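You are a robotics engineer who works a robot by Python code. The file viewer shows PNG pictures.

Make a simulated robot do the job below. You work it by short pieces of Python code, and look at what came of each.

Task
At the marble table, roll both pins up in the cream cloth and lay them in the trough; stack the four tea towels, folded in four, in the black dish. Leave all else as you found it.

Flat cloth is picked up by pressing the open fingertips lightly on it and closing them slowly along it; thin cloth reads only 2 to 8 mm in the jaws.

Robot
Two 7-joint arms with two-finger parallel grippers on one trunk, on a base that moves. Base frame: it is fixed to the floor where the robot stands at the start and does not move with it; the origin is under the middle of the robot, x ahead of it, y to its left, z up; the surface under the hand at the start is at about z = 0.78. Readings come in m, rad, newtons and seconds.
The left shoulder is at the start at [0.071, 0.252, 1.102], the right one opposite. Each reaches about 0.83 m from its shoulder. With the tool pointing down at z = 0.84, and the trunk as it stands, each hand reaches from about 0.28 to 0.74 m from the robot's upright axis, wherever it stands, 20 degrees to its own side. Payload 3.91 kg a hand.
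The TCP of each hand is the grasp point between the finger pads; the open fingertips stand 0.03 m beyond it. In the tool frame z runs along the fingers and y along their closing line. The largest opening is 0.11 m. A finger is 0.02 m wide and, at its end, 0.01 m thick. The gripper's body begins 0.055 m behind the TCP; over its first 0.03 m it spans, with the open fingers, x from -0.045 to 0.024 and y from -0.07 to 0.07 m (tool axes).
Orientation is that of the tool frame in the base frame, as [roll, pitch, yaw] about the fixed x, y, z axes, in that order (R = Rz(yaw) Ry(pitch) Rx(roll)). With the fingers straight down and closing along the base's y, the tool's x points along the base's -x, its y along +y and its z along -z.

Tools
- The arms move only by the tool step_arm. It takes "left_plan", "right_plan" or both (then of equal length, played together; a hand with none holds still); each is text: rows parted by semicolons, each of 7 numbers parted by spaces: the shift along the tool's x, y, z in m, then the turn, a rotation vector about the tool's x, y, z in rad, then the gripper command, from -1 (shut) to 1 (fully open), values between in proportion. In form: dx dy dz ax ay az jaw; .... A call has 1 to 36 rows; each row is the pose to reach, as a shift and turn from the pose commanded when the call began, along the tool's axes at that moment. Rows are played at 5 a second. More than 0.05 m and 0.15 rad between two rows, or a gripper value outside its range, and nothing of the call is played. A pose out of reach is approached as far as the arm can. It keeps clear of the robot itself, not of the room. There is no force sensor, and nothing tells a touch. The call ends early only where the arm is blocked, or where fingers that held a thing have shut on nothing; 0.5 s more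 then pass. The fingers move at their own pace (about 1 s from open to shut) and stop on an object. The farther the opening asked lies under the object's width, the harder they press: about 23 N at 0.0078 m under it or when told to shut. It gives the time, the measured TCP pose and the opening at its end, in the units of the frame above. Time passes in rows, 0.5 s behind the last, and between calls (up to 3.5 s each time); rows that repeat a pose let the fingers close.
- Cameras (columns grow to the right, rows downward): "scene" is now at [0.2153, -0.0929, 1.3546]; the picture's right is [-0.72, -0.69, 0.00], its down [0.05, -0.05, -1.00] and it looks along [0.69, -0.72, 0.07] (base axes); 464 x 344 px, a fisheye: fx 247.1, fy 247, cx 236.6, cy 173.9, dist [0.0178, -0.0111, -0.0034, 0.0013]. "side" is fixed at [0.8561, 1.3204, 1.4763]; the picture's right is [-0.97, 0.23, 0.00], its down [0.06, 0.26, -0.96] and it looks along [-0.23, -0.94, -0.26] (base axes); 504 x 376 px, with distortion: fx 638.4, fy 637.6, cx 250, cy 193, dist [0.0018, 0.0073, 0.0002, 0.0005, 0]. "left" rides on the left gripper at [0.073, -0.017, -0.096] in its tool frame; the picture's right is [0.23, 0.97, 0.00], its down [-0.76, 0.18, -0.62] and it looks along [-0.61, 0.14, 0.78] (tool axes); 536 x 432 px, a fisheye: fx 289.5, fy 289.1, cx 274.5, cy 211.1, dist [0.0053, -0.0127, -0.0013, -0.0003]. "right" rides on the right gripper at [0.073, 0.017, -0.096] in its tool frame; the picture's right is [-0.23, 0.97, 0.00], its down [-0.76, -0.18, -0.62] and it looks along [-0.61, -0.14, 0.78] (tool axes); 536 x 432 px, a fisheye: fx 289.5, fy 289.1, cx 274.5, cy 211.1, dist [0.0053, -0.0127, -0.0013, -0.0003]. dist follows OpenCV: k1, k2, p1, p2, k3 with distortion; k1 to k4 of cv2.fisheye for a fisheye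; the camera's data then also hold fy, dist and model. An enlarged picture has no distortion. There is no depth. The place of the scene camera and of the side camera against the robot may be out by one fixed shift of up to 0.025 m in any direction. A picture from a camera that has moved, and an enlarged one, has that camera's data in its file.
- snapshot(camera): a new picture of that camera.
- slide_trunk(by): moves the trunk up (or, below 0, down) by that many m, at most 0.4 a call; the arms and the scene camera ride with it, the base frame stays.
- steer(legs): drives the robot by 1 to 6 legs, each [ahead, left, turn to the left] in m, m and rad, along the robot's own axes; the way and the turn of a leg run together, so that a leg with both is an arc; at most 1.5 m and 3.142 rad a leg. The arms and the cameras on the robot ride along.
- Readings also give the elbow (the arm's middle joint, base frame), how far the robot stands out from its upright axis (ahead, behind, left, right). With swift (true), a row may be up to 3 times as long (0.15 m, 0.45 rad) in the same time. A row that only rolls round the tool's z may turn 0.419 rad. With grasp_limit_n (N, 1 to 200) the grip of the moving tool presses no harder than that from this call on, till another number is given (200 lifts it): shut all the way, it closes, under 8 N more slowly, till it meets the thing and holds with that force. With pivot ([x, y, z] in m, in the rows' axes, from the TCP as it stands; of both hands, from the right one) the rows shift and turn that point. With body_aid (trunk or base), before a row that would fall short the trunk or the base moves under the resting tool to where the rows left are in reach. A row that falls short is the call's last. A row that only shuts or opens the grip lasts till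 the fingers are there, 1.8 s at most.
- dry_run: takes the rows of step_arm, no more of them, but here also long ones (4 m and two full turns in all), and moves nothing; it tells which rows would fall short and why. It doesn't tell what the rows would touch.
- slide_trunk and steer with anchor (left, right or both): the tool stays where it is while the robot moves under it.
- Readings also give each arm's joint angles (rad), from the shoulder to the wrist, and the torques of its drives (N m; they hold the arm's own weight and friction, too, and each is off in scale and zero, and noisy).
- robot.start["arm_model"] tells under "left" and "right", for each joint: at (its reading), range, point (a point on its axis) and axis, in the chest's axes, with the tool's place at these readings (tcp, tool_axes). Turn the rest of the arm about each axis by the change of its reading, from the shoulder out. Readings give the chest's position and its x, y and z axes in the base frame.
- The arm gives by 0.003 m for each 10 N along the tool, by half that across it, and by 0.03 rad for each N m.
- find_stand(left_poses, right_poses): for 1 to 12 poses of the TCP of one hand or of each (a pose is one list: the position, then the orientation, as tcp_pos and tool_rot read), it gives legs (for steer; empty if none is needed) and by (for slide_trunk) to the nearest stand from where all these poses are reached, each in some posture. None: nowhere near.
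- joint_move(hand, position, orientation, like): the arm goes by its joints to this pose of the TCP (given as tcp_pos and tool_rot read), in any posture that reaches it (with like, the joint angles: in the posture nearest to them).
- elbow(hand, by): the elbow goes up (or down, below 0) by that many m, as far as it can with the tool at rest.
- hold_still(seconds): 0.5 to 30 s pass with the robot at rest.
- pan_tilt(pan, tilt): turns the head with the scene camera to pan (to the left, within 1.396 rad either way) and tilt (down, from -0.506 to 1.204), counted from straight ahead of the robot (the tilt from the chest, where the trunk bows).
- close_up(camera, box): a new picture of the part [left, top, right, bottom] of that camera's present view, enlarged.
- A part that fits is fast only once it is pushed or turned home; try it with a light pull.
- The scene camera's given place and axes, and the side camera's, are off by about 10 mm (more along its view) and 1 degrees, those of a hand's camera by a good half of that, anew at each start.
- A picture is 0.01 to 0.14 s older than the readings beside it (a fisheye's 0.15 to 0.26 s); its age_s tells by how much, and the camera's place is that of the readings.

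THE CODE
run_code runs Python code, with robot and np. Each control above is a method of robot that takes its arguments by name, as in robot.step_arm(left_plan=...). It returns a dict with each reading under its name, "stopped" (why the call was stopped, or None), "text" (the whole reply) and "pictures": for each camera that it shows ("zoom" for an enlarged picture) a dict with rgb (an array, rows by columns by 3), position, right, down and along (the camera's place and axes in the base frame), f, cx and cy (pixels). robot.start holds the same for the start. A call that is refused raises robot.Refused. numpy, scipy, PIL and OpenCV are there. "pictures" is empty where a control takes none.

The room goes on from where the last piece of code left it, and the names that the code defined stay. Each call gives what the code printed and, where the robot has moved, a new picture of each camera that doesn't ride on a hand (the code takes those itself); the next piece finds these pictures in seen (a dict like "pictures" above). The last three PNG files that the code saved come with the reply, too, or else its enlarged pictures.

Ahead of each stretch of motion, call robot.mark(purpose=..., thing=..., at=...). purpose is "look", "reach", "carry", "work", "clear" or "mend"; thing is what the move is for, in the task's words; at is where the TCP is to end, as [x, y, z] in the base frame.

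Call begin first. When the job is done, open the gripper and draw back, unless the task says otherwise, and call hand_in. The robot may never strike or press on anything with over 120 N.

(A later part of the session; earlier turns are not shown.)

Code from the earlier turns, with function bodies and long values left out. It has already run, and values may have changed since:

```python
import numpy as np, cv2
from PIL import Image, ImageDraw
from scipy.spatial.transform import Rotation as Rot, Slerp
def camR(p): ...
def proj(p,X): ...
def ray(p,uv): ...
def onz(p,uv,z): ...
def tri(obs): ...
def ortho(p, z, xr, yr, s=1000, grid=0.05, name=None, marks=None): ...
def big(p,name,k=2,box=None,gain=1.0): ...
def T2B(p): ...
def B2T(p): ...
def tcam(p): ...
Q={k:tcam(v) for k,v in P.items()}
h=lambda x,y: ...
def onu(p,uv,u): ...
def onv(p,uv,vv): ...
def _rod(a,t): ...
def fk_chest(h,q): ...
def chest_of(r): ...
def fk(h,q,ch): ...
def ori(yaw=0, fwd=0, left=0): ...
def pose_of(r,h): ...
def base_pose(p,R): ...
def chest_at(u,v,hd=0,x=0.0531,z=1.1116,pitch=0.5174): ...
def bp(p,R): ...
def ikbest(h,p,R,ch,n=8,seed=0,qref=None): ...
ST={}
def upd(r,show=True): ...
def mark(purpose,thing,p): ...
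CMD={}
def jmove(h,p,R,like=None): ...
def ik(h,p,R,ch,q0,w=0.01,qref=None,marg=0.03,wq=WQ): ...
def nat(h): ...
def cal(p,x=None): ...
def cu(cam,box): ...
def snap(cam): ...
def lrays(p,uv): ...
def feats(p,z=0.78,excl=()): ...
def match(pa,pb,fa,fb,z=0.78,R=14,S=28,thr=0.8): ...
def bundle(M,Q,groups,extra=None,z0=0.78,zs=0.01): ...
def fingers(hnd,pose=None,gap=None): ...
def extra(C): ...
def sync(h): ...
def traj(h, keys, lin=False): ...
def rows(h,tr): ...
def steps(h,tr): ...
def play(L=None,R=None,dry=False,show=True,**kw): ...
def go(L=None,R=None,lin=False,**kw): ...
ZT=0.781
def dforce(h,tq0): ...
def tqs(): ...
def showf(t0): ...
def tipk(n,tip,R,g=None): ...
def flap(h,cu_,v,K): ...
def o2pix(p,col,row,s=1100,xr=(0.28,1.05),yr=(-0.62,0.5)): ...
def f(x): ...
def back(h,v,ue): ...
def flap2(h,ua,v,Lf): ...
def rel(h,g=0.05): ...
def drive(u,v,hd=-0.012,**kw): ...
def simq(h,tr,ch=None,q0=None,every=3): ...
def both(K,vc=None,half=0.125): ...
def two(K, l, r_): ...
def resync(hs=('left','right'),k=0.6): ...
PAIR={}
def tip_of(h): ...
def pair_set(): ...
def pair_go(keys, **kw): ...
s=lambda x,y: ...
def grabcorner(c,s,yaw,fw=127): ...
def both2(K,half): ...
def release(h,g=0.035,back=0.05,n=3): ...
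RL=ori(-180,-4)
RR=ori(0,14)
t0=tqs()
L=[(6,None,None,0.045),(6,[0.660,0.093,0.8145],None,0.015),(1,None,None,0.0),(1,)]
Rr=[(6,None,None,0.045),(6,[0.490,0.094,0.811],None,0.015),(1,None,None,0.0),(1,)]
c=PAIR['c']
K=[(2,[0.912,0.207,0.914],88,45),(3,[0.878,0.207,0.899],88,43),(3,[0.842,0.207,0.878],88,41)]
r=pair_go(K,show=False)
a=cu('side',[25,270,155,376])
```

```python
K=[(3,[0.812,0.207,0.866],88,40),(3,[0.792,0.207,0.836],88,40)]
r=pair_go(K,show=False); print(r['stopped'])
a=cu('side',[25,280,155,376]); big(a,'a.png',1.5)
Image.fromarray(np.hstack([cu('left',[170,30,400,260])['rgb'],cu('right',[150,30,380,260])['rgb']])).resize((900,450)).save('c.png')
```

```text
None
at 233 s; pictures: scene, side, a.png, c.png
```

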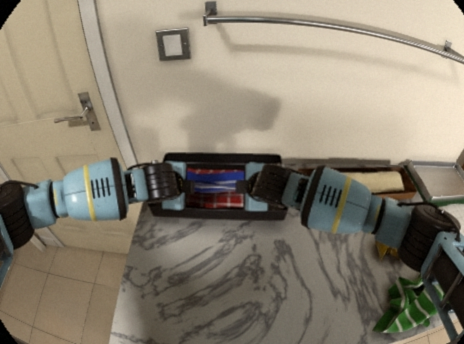

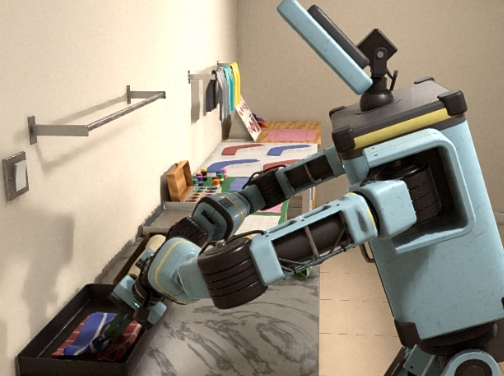

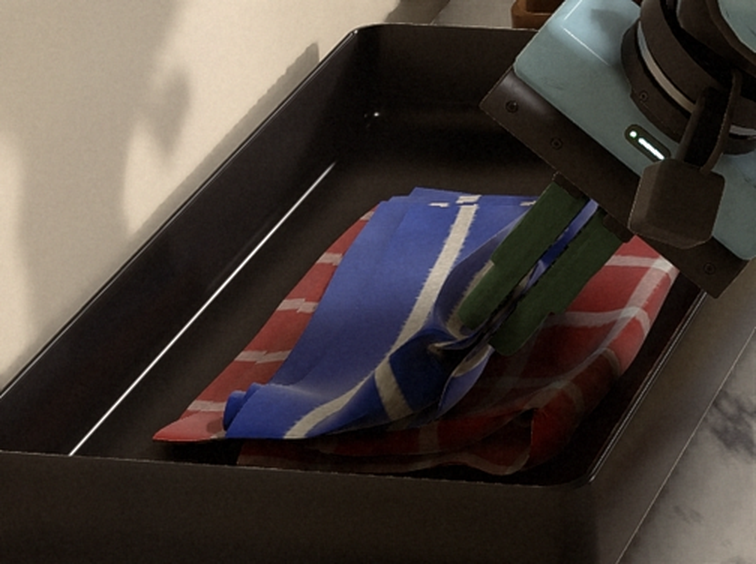

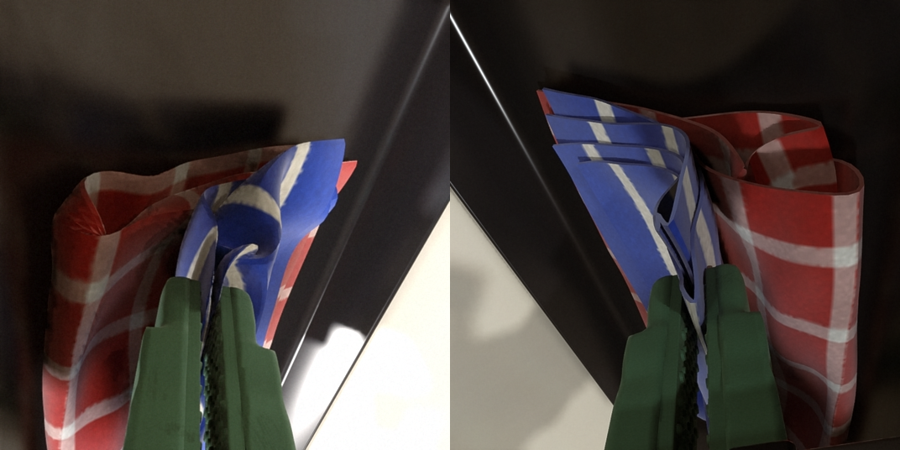

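```python
K=[(2,[0.790,0.207,0.822],88,41)]
r=pair_go(K,show=False); print(r['stopped'])
mark('clear','blue tea towel',[0.70,0.30,0.93])
def rel2(h,s):
    k=release(h,0.04,0.06,3); p,R=CMD[h]
    return k+[(3,k[-1][1]+[-0.05,s*0.04,0.04],None,0.05)]
r=go(rel2('left',1),rel2('right',-1)); resync()
big(cu('side',[25,280,165,376]),'a.png',1.5)
ortho(cal(cu('scene',[140,130,310,240])),ZT+0.02,(0.68,0.98),(0.0,0.42),s=1800,name='b.png')
```

```text
None
t 235.7 stopped: None base [ 0.149  0.174 -0.008] chest [0.175 0.174 1.206] pitch 0.343
  left [0.6932, 0.3335, 0.9422] z [ 0.654 -0.072 -0.753] y [ 0.753 -0.038  0.657] gap 0.0497 q [ 1.69  0.76 -1.66  2.    0.61 -1.2  -0.16] elb [0.455 0.629 1.139]
  right [0.69, 0.0643, 0.933] z [ 0.644  0.243 -0.725] y [-0.753  0.034 -0.658] gap 0.0504 q [ 1.45  0.66 -1.4   1.95  0.56 -1.13 -0.25] elb [ 0.441 -0.263  1.077]
   left err mm [-0.2  0.5 -0.1] rot [ 0.001 -0.002 -0.004] tq [18.01  0.72  5.83  2.98 -0.31  0.03 -0.08]
   right err mm [-1.1 -0.1 -0.4] rot [ 0.    -0.003  0.001] tq [15.62  0.9   8.59  2.35 -0.45  0.47 -0.05]
at 236 s; pictures: scene, side, a.png, b.png
```

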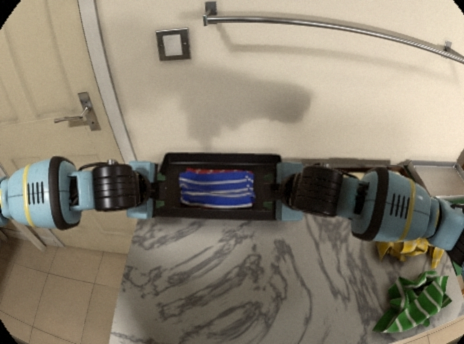

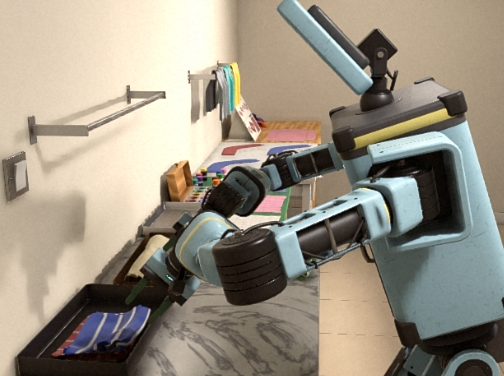

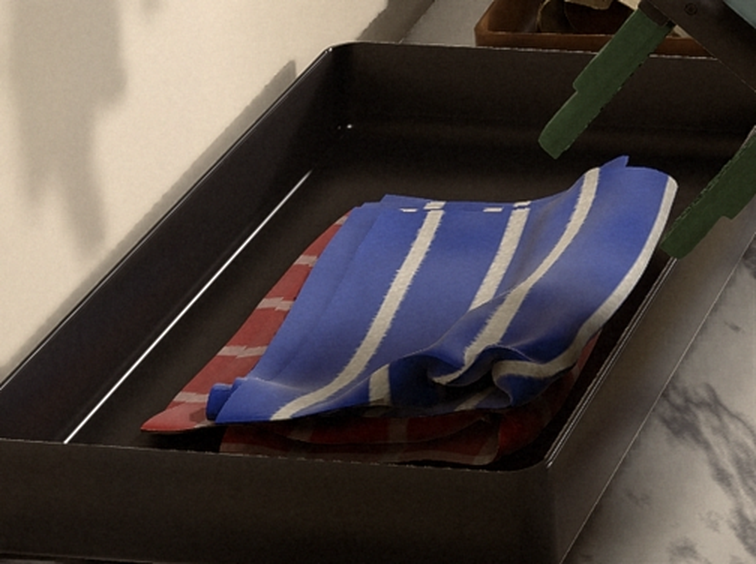

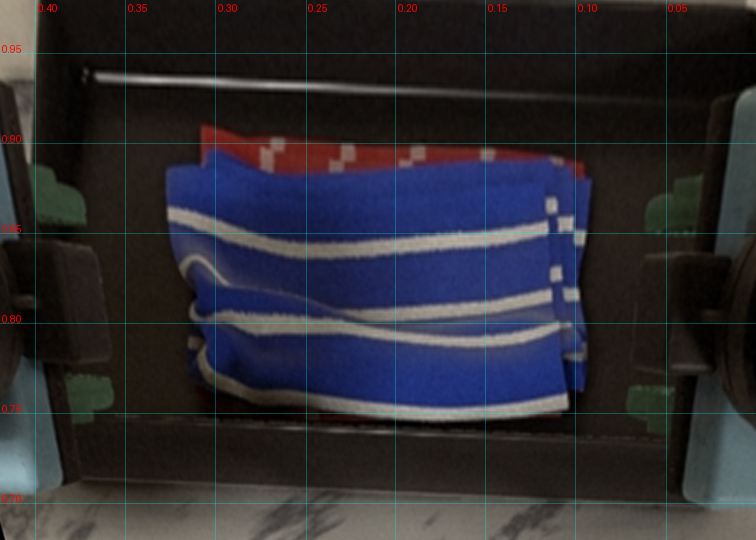

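```python
big(cu('side',[70,305,160,370]),'a.png',1.7)
Image.fromarray(np.hstack([cu('left',[130,50,390,310])['rgb'],cu('right',[150,50,410,310])['rgb']])).save('c.png')
```

```text
at 236 s; pictures: a.png, c.png
```

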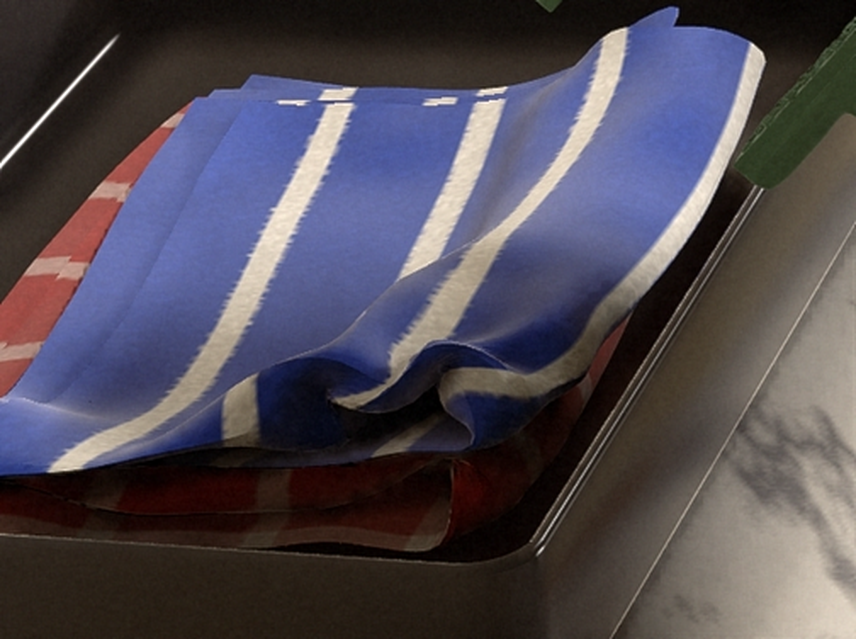

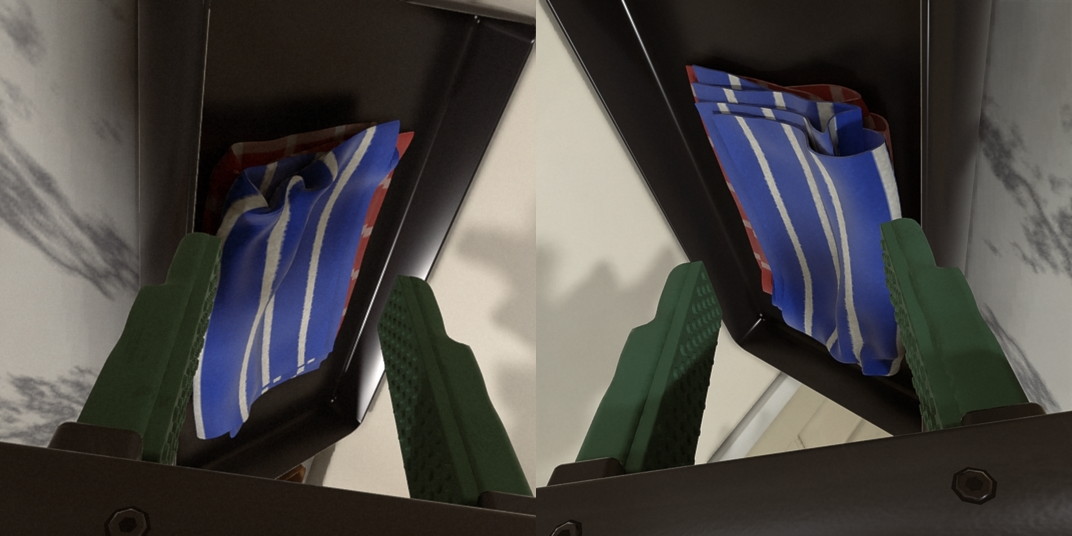

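```python
Q['sd_c']=cu('side',[215,225,325,290]); big(Q['sd_c'],'a.png',2.2)
ortho(cal(Q['r_z1']),ZT+0.02,(0.31,0.68),(-0.52,-0.13),s=2600,name='b.png')
```

```text
at 236 s; pictures: a.png, b.png
```

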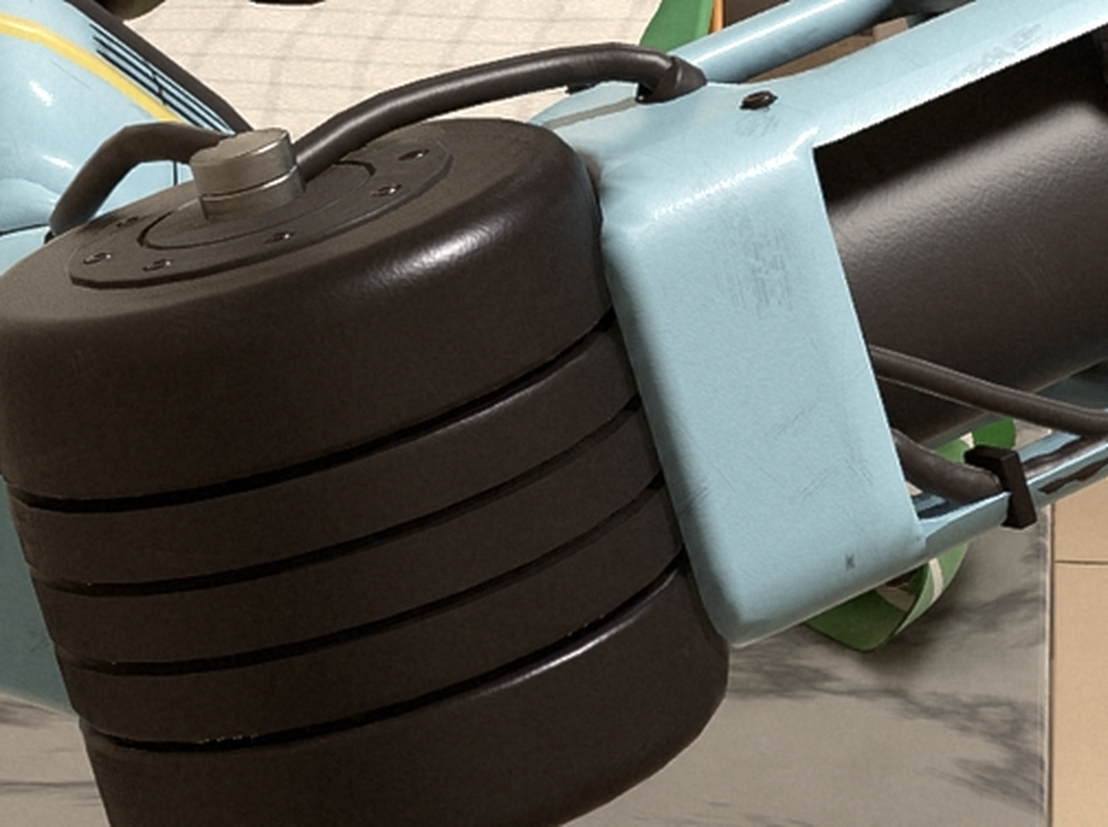

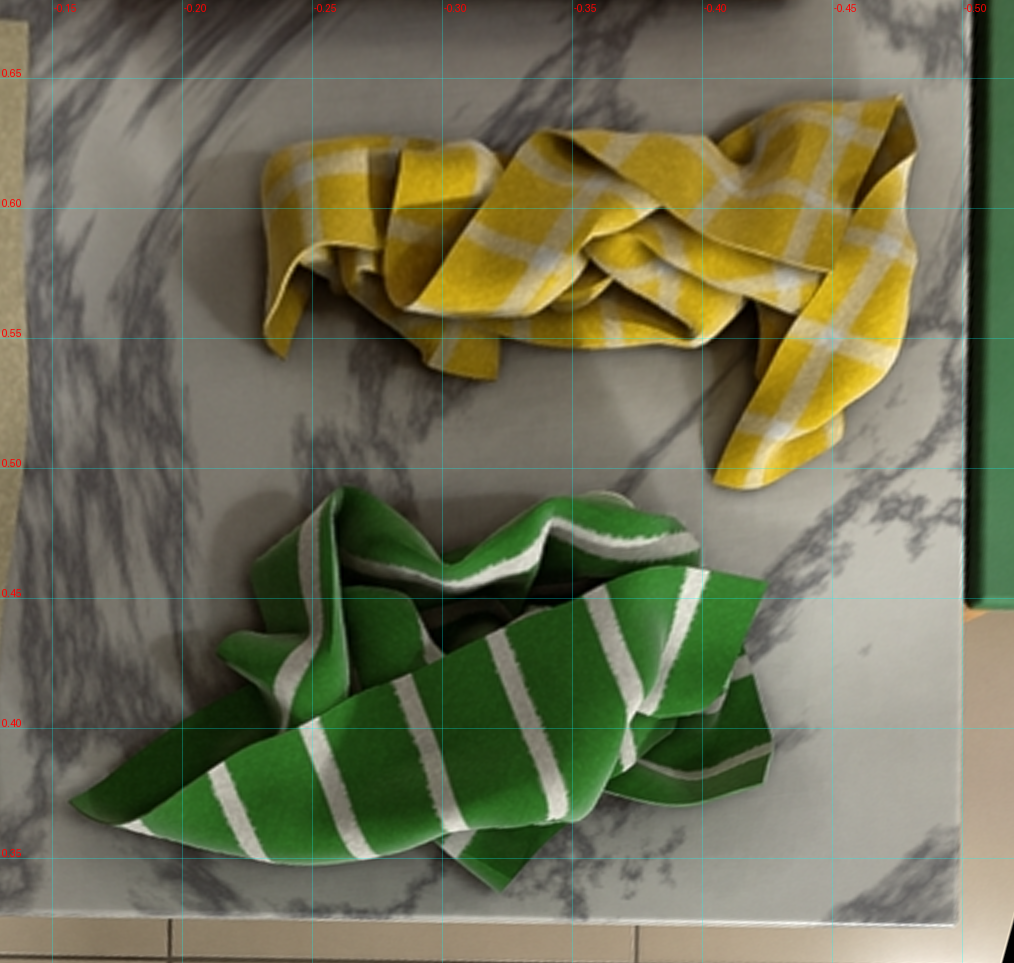

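```python
mark('reach','green tea towel',[0.47,-0.46,0.97])
L=[(6,[0.58,0.36,0.98],ori(-90,10),0.06)]
Rr=[(6,[0.62,-0.08,0.98],ori(90,10),0.06)]
r=go(L,Rr,show=False)
r=drive(0.0,-0.22); resync()
Q['lg']=snap('left'); Q['rg']=snap('right')
Image.fromarray(np.hstack([Q['lg']['rgb'],Q['rg']['rgb']])).save('c.png')
```

```text
t 241.2 stopped: None base [-0.    -0.218 -0.011] chest [ 0.024 -0.22   1.207] pitch 0.341
  left [0.4292, -0.0344, 0.9808] z [ 0.176  0.005 -0.984] y [0.984 0.001 0.176] gap 0.0588 q [ 1.82  0.84 -1.57  2.15  1.31 -1.51 -0.23] elb [0.294 0.256 1.178]
  right [0.4701, -0.4736, 0.9804] z [ 0.176  0.001 -0.984] y [-0.984 -0.003 -0.176] gap 0.0582 q [ 1.66  0.92 -1.36  1.99  1.28 -1.55 -0.54] elb [ 0.256 -0.721  1.15 ]
at 241 s; pictures: scene, side, c.png
```

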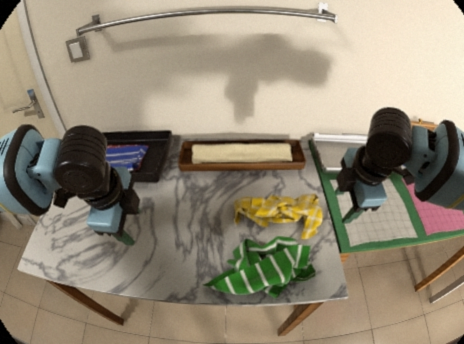

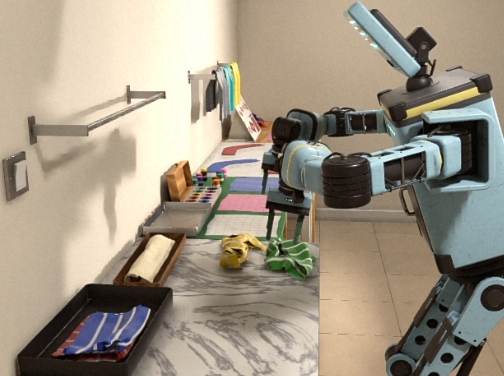

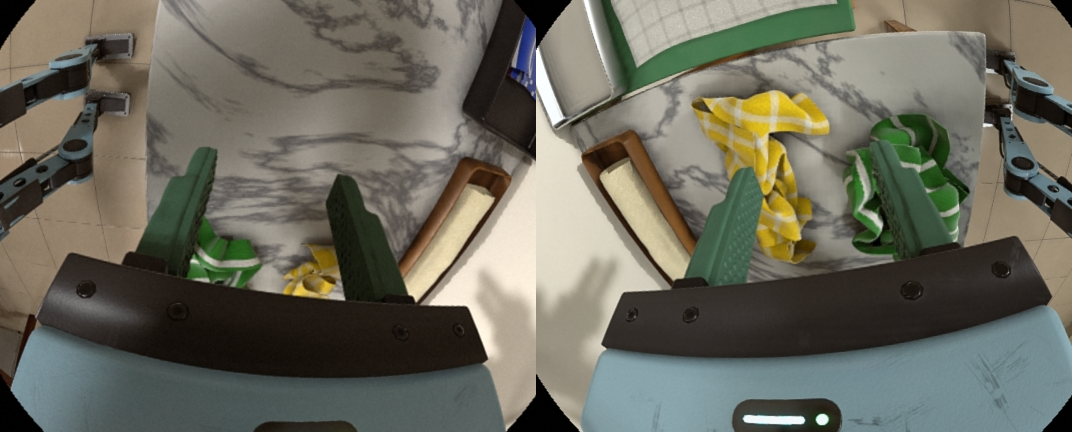

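```python
Q['g_sc']=cu('scene',[198,222,325,305]); Q['g_sd']=cu('side',[255,228,325,285]); Q['g_r']=cu('right',[295,100,445,260])
big(Q['g_sc'],'a.png',2); big(Q['g_sd'],'b.png',1.8); big(Q['g_r'],'c.png',1.4)
```

```text
at 241 s; pictures: a.png, b.png, c.png
```

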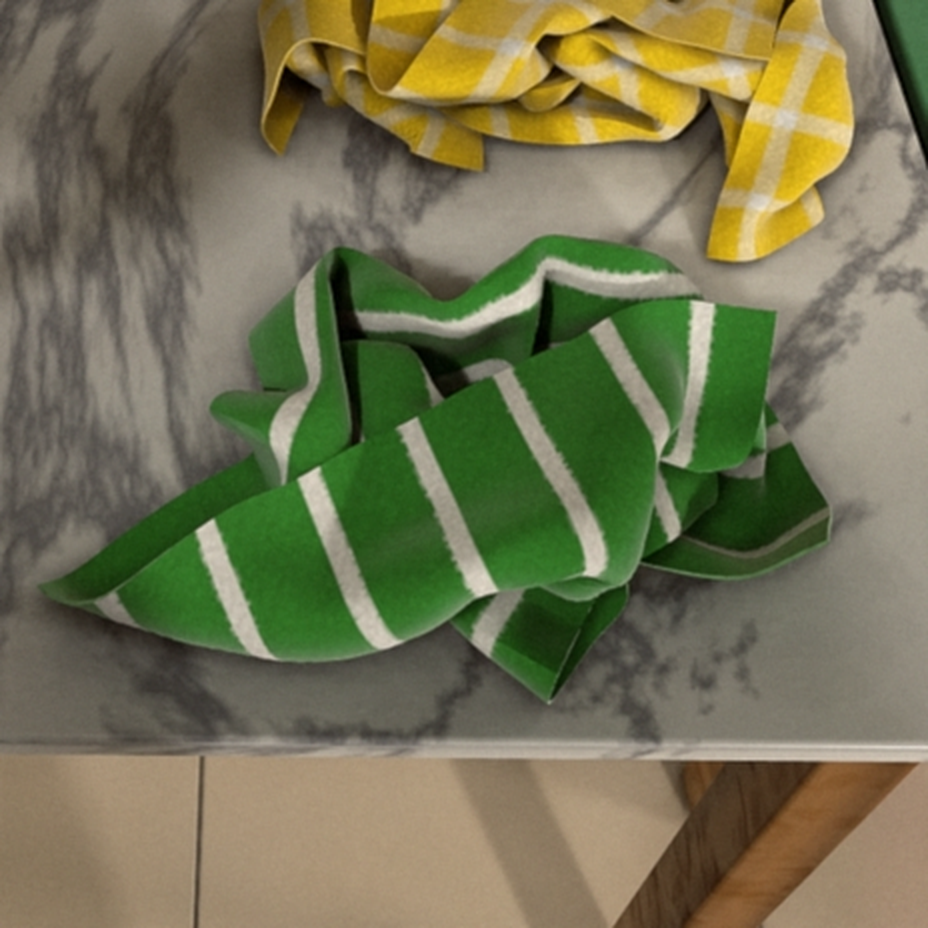

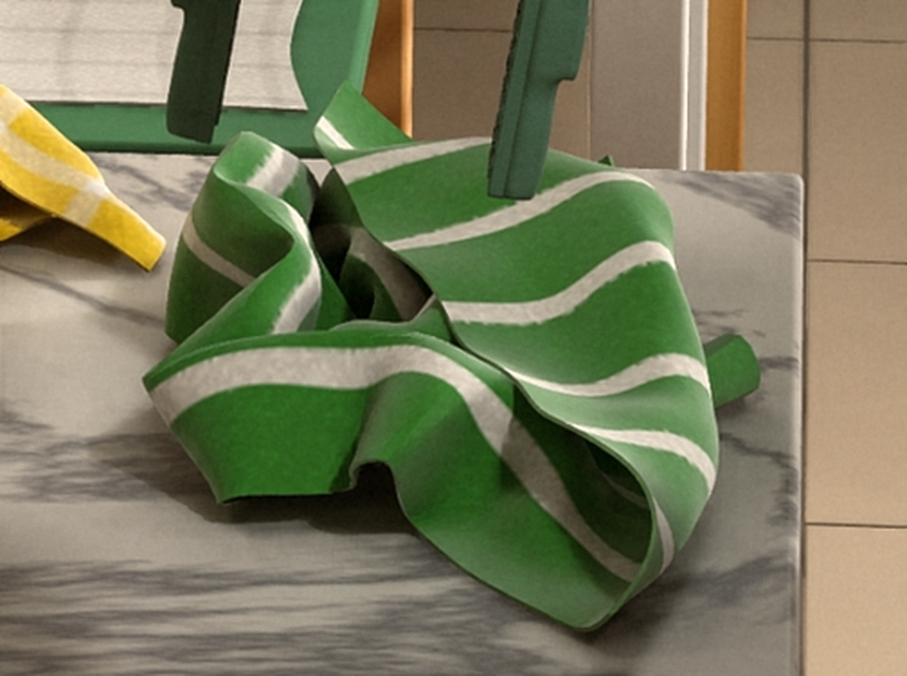

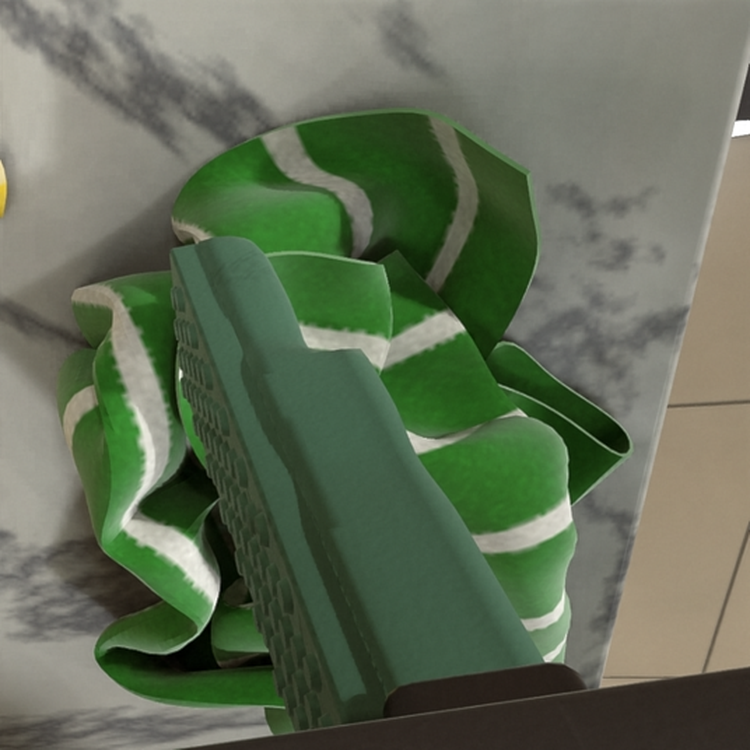

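```python
a=cal(Q['g_sc']); b=cal(Q['g_sd']); c_=cal(Q['r_z1'])
def R1(x,y): return proj(c_,[0.68-y/2600,-0.13-x/2600,ZT+0.02])
for n,pa,pb,pc in [('C1',(776,311),(347,80),(767,581)),('stripe1',(702,301),(320,122),(697,569)),('stripe2',(602,325),(340,172),(597,588)),('stripe3',(503,372),(395,247),(497,634)),('stripe5',(310,473),(520,378),(310,720)),('stripe6',(205,525),(580,427),(217,767)),('stripe7',(105,598),(660,510),(125,823)),('C2',(38,585),(590,630),(68,802))]:
    print(n,*tri([(a,h(*pa)),(b,np.array(pb)/1.8),(c_,R1(*pc))]))
d=cal(Q['g_r'])
print('side pt',tri([(a,h(740,466)),(d,np.array((384,265))/1.4),(c_,R1(712,708))]))
print('stripe1 end',tri([(a,h(680,463)),(d,np.array((388,352))/1.4),(c_,R1(648,713))]))
```

```text
C1 [ 0.449 -0.418  0.835] [0.0037, 0.0002, 0.0037]
stripe1 [ 0.455 -0.393  0.831] [0.0038, 0.0005, 0.0039]
stripe2 [ 0.448 -0.357  0.83 ] [0.0036, 0.0009, 0.0037]
stripe3 [ 0.432 -0.321  0.823] [0.0034, 0.0003, 0.0034]
stripe5 [ 0.401 -0.252  0.815] [0.0037, 0.0013, 0.0035]
stripe6 [ 0.384 -0.217  0.816] [0.0033, 0.0003, 0.0034]
stripe7 [ 0.364 -0.183  0.808] [0.0045, 0.0008, 0.0047]
C2 [ 0.377 -0.159  0.787] [0.0034, 0.0041, 0.0054]
side pt (array([ 0.406, -0.403,  0.808]), [0.0014, 0.0007, 0.0018])
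stripe1 end (array([ 0.404, -0.38 ,  0.811]), [0.0031, 0.0006, 0.0034])
at 241 s; pictures: none, as the robot has not moved
```

```python
src17='''
def unit(v): v=np.array(v,float); return v/np.linalg.norm(v)
def frame(z,y):
    z=unit(z); y=np.array(y,float); y=unit(y-z*(y@z)); return np.column_stack([np.cross(y,z),y,z])
def overlay(p,pts,name=None,k=1.0,gain=1.0):
    I=Image.fromarray(np.clip(p['rgb']*gain,0,255).astype(np.uint8)).resize((int(p['rgb'].shape[1]*k),int(p['rgb'].shape[0]*k)),Image.LANCZOS); D=ImageDraw.Draw(I)
    for a in proj(cal(p),np.array(pts))*k: D.ellipse([a[0]-3,a[1]-3,a[0]+3,a[1]+3],outline=(255,0,255))
    if name: I.save(name)
    return I
def zoomat(cam,X,half,full=None):
    full=snap(cam) if full is None else full
    uv=proj(cal(full),np.array(X)); H,W=full['rgb'].shape[:2]
    return cu(cam,[max(0,uv[0]-half),max(0,uv[1]-half),min(W,uv[0]+half),min(H,uv[1]+half)])
'''
open('h.py','a').write(src17); exec(src17)
C1=np.array([0.449,-0.418,0.835])
Rg=frame([-0.19,0.81,-0.55],[-0.448,0.239,0.842])
tip=C1+np.array([-0.011,0.024,-0.009])
Rr=[tipk(10,tip-0.055*Rg[:,2],Rg,0.036)]
go(None,Rr,dry=True); simq('right',traj('right',Rr),every=10)
mark('reach','green tea towel',tip-0.03*Rg[:,2])
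r=go(None,Rr); resync(['right'])
z1=zoomat('right',C1,80); overlay(z1,[C1,tip]+list(fingers('right',(tip-0.03*Rg[:,2],Rg),0.036)),'a.png',1.5)
```

```text
10 rows {'right': (np.float64(0.011), 0.143)}
every row is in reach
right 9 [ 1.19  0.92 -1.15  1.43  2.2  -1.26 -0.48] e 0.0 0.0 elb [ 0.21 -0.72  1.06] wr [ 0.49 -0.62  0.98]
t 243.8 stopped: None base [-0.    -0.217 -0.011] chest [ 0.024 -0.219  1.207] pitch 0.341
  left [0.4299, -0.0329, 0.9804] z [ 0.176  0.005 -0.984] y [0.984 0.001 0.176] gap 0.0588 q [ 1.82  0.84 -1.58  2.15  1.31 -1.51 -0.24] elb [0.293 0.257 1.178]
  right [0.4547, -0.4619, 0.8723] z [-0.193  0.811 -0.552] y [-0.499  0.403  0.767] gap 0.0351 q [ 1.19  0.92 -1.16  1.42  2.2  -1.26 -0.49] elb [ 0.213 -0.721  1.06 ]
   right err mm [ 0.5  1.1 -0.6] rot [-0.001  0.003  0.001] tq [14.31  6.14  7.76  2.76  0.69 -0.02  0.04]
at 244 s; pictures: scene, side, a.png
```

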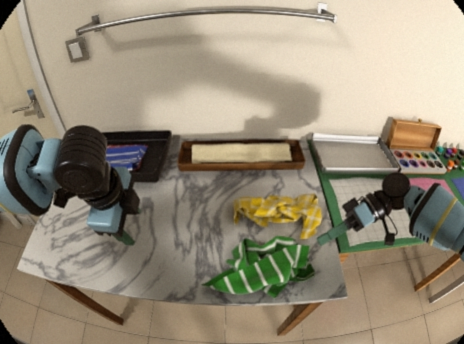

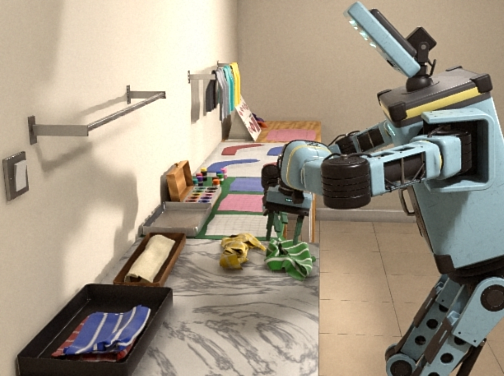

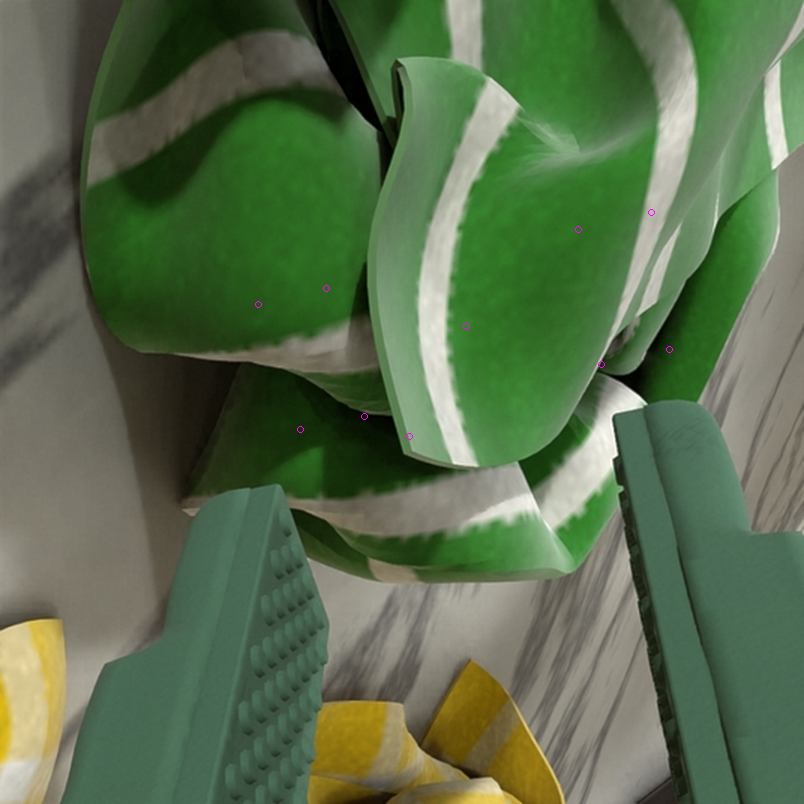

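```python
tip=C1+np.array([-0.011,0.025,-0.008])
r=go(None,[tipk(4,tip,Rg,0.03),(2,None,None,0.014),(1,None,None,0.0),(1,)])
z1=zoomat('right',C1,70); big(z1,'a.png',1.3)
```

```text
t 246.5 stopped: None base [-0.    -0.217 -0.011] chest [ 0.024 -0.219  1.207] pitch 0.341
  left [0.4298, -0.033, 0.9804] z [ 0.176  0.005 -0.984] y [0.984 0.001 0.176] gap 0.0588 q [ 1.82  0.84 -1.57  2.15  1.31 -1.51 -0.23] elb [0.293 0.257 1.178]
  right [0.4439, -0.4179, 0.8444] z [-0.194  0.81  -0.553] y [-0.5    0.403  0.766] gap 0.0021 q [ 1.14  0.85 -1.18  1.46  2.14 -1.16 -0.45] elb [ 0.218 -0.705  1.041]
   right err mm [ 0.1 -0.5  0.9] rot [-0.003  0.002  0.003] tq [14.09  5.52  7.65  2.91  0.76 -0.03  0.01]
at 247 s; pictures: scene, side, a.png
```

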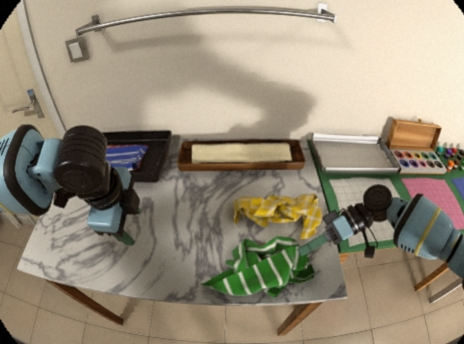

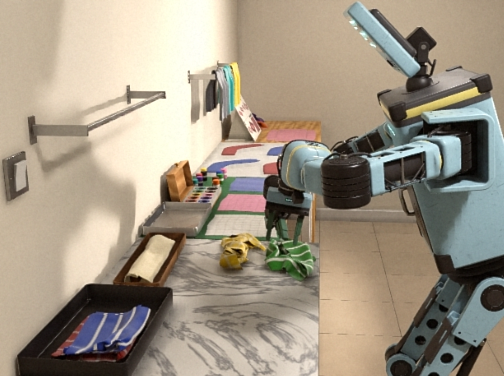

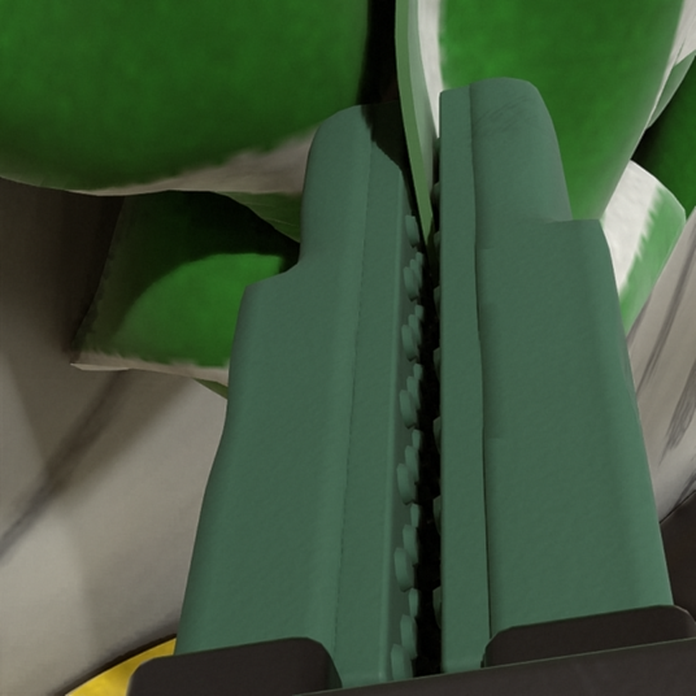

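```python
resync(['right'],0.5)
Rh=frame([0.1,0.75,-0.65],[-1,0,0]); Rw=frame([0.1,-0.95,-0.3],[1,0,0])
mid=Rot.from_rotvec(Rot.from_matrix(Rh@Rg.T).as_rotvec()*0.6).as_matrix()@Rg
Rr=[tipk(8,[0.445,-0.35,1.02],mid),tipk(7,[0.47,-0.25,1.24],Rh),tipk(6,[0.48,-0.19,1.345],Rh)]
L=[tipk(12,[0.47,0.04,1.03],Rw,0.07)]
go(L,Rr,dry=True); simq('right',traj('right',Rr),every=7); simq('left',traj('left',L),every=12)
mark('carry','green tea towel',Rr[-1][1])
r=go(L,Rr); resync()
big(cu('side',[205,70,315,300]),'a.png',2); big(cu('scene',[150,0,330,260]),'b.png',1.8)
```

```text
21 rows {'left': (np.float64(0.01), 0.106), 'right': (np.float64(0.039), 0.09)}
every row is in reach
right 6 [ 1.37  0.96 -1.07  1.89  1.96 -1.12 -0.41] e 0.0 0.0 elb [ 0.23 -0.73  1.1 ] wr [ 0.46 -0.53  1.13]
right 13 [ 1.84  0.66 -0.98  1.83  1.88 -1.28 -0.31] e 0.0 0.0 elb [ 0.32 -0.66  1.2 ] wr [ 0.45 -0.43  1.36]
right 20 [ 2.14  0.35 -0.98  1.44  1.92 -1.41 -0.26] e 0.0 0.0 elb [ 0.35 -0.57  1.29] wr [ 0.46 -0.36  1.49]
left 11 [ 1.35  1.28 -1.19  1.7   2.7  -1.04 -1.59] e 0.0 0.0 elb [0.16 0.34 1.14] wr [0.45 0.25 1.1 ]
t 251.3 stopped: None base [-0.    -0.217 -0.011] chest [ 0.024 -0.219  1.207] pitch 0.340
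  left [0.4673, 0.0699, 1.0393] z [ 0.104 -0.947 -0.304] y [0.995 0.1   0.029] gap 0.0707 q [ 1.33  1.28 -1.18  1.7   2.69 -1.04 -1.58] elb [0.157 0.343 1.144]
  right [0.4759, -0.2122, 1.3643] z [ 0.102  0.753 -0.65 ] y [-0.995  0.079 -0.065] gap 0.0018 q [ 2.15  0.35 -0.99  1.45  1.92 -1.4  -0.26] elb [ 0.347 -0.567  1.292]
   left err mm [0.3 1.4 0.3] rot [0.005 0.001 0.005] tq [13.03  7.41  5.99  3.14  0.89 -0.1   0.03]
   right err mm [-1.1  0.4 -0.2] rot [ 0.002  0.001 -0.003] tq [17.61  0.07  7.65 -0.86  0.13  0.86  0.  ]
at 252 s; pictures: scene, side, a.png, b.png
```

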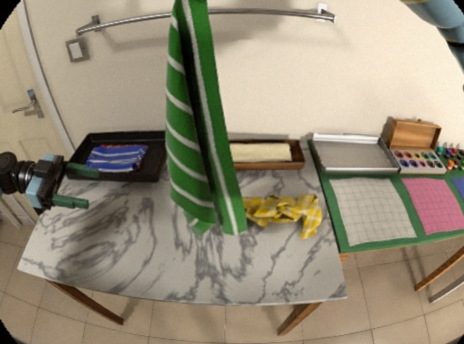

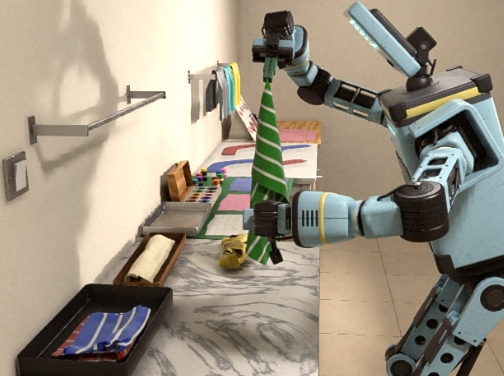

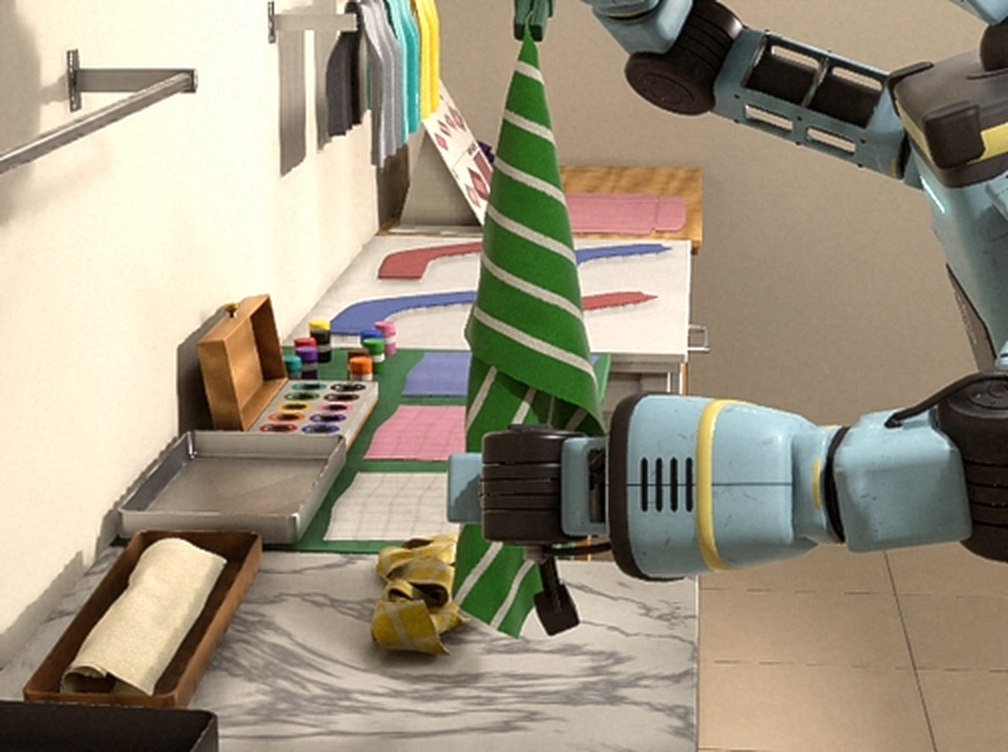

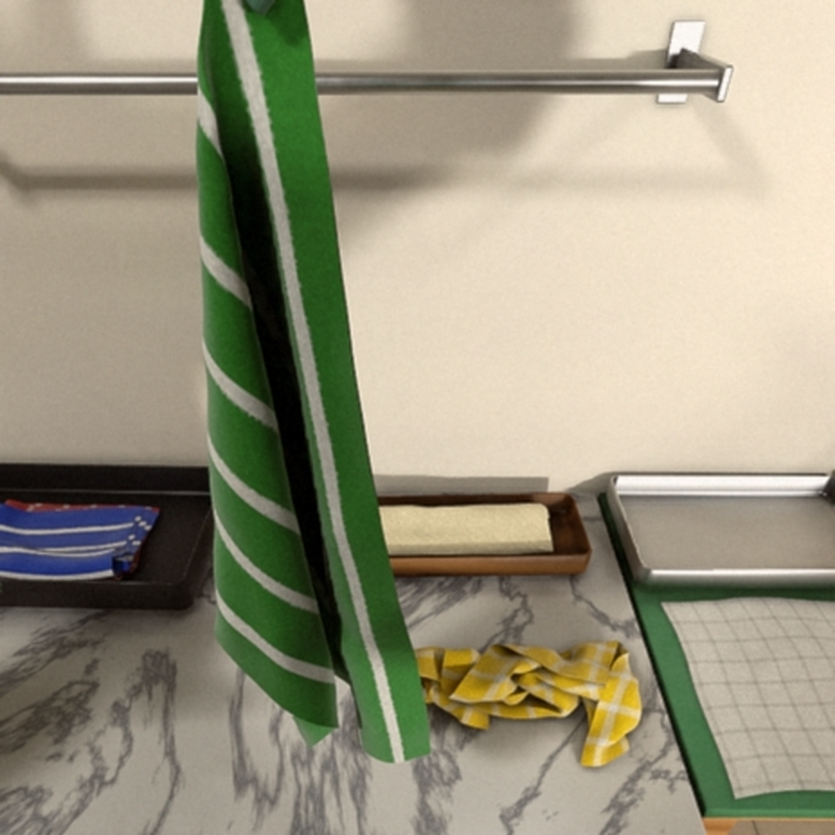

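```python
r=upd(robot.hold_still(seconds=2.0),False)
Q['h_sd']=cu('side',[235,140,315,220]); Q['h_sc']=cu('scene',[150,130,270,250]); Q['h_l']=snap('left')
Image.fromarray(np.hstack([np.array(big(Q['h_sd'],'a.png',1.5))[:, 90:666],np.array(Image.fromarray(Q['h_sc']['rgb']).resize((564,564),Image.LANCZOS))])).save('a.png')
big(Q['h_l'],'b.png',1.6)
```

```text
at 259 s; pictures: scene, side, a.png, b.png
```

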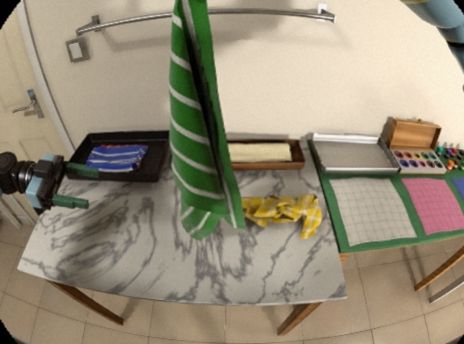

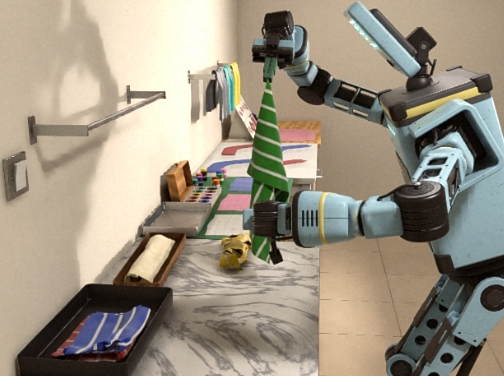

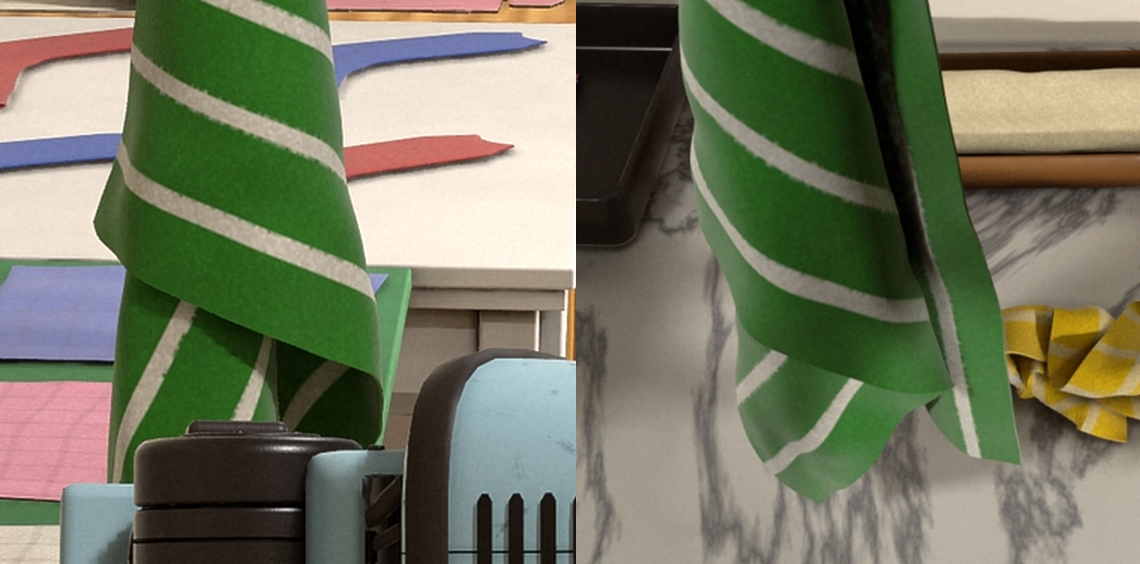

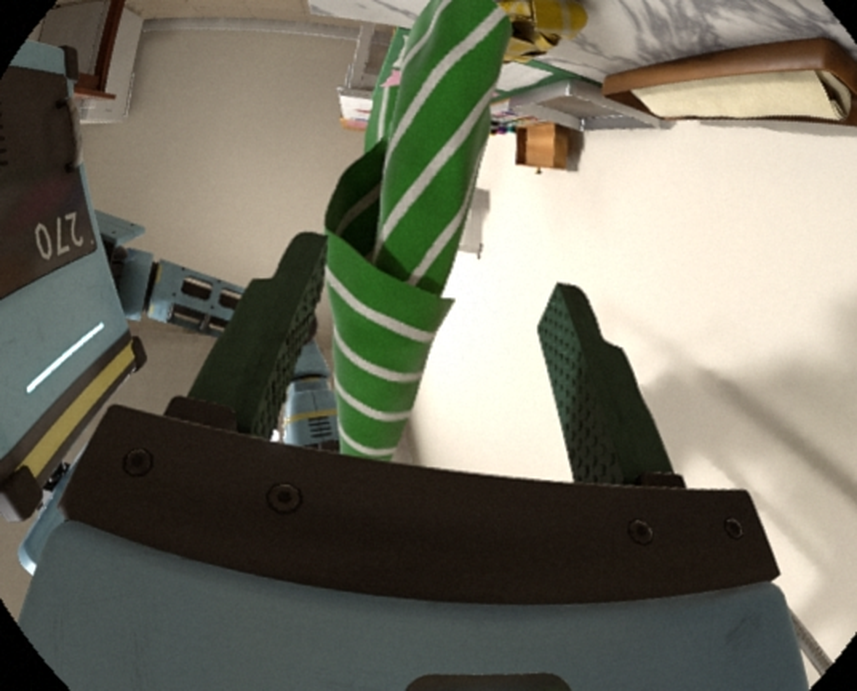

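```python
lz=cu('left',[190,70,330,260]); big(lz,'b.png',1.5)
sd=cal(Q['h_sd']); S=lambda x,y:((x+90)/1.5,y/1.5)
print(tri([(sd,S(95,223)),(cal(Q['h_l']),np.array((453,298))/1.6)]))
print(tri([(sd,S(120,150)),(cal(Q['h_l']),np.array((434,337))/1.6)]))
print(tri([(sd,S(380,380)),(cal(Q['h_l']),np.array((328,233))/1.6)]))
print(tri([(sd,S(186,305)),(cal(Q['h_l']),np.array((414,284))/1.6)]))
```

```text
(array([ 0.534, -0.181,  1.096]), [0.0012, 0.0012])
(array([ 0.523, -0.17 ,  1.128]), [0.0019, 0.0019])
(array([ 0.425, -0.132,  1.049]), [0.0027, 0.0027])
(array([ 0.493, -0.133,  1.076]), [0.0028, 0.0028])
at 259 s; pictures: b.png
```

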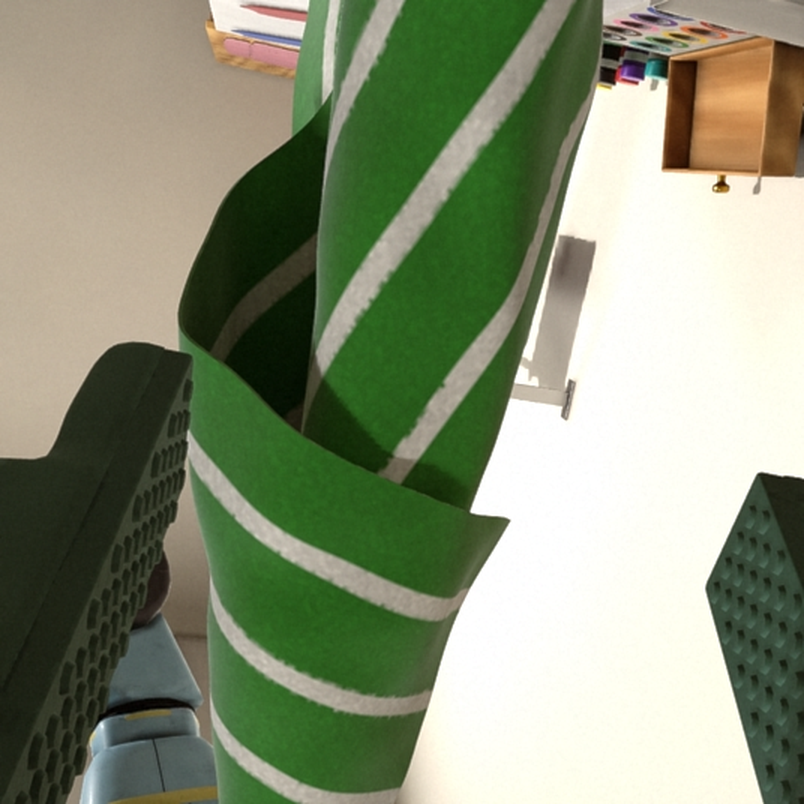

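```python
R0=CMD['right'][1]; tp=tip_of('right')
R1_=Rot.from_euler('z',28,degrees=True).as_matrix()@R0@Rot.from_euler('z',-100,degrees=True).as_matrix()
Rm=Rot.from_euler('z',14,degrees=True).as_matrix()@R0@Rot.from_euler('z',-50,degrees=True).as_matrix()
Rr=[tipk(9,tp+[-0.01,0,-0.005],Rm),tipk(9,tp+[-0.02,0,-0.01],R1_)]
go(None,Rr,dry=True)
mark('work','green tea towel',Rr[-1][1])
r=go(None,Rr); resync(['right'])
r=upd(robot.hold_still(seconds=2.0),False)
Q['h_sd']=cu('side',[235,120,325,220]); Q['h_sc']=cu('scene',[140,110,280,250]); Q['h_l']=cu('left',[180,70,350,260])
Image.fromarray(np.hstack([np.array(big(Q['h_sd'],'a.png',1.5))[:, 90:666],np.array(Image.fromarray(Q['h_sc']['rgb']).resize((564,564),Image.LANCZOS))])).save('a.png')
big(Q['h_l'],'b.png',1.2)
```

```text
18 rows {'right': (np.float64(0.001), 0.118)}
every row is in reach
t 263.0 stopped: None base [-0.    -0.217 -0.011] chest [ 0.024 -0.219  1.206] pitch 0.341
  left [0.4673, 0.0702, 1.039] z [ 0.104 -0.947 -0.304] y [0.995 0.1   0.029] gap 0.0707 q [ 1.34  1.28 -1.17  1.7   2.69 -1.04 -1.58] elb [0.157 0.343 1.144]
  right [0.4664, -0.2109, 1.3539] z [-0.268  0.712 -0.649] y [ 0.464 -0.496 -0.734] gap 0.0018 q [ 2.02  0.14 -0.73  1.18  1.99 -1.76 -2.45] elb [ 0.368 -0.503  1.258]
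   right err mm [-0.4  0.  -0.4] rot [ 0.002 -0.001  0.006] tq [18.58  0.14  6.21  1.22  0.37  0.63 -0.09]
at 266 s; pictures: scene, side, a.png, b.png
```

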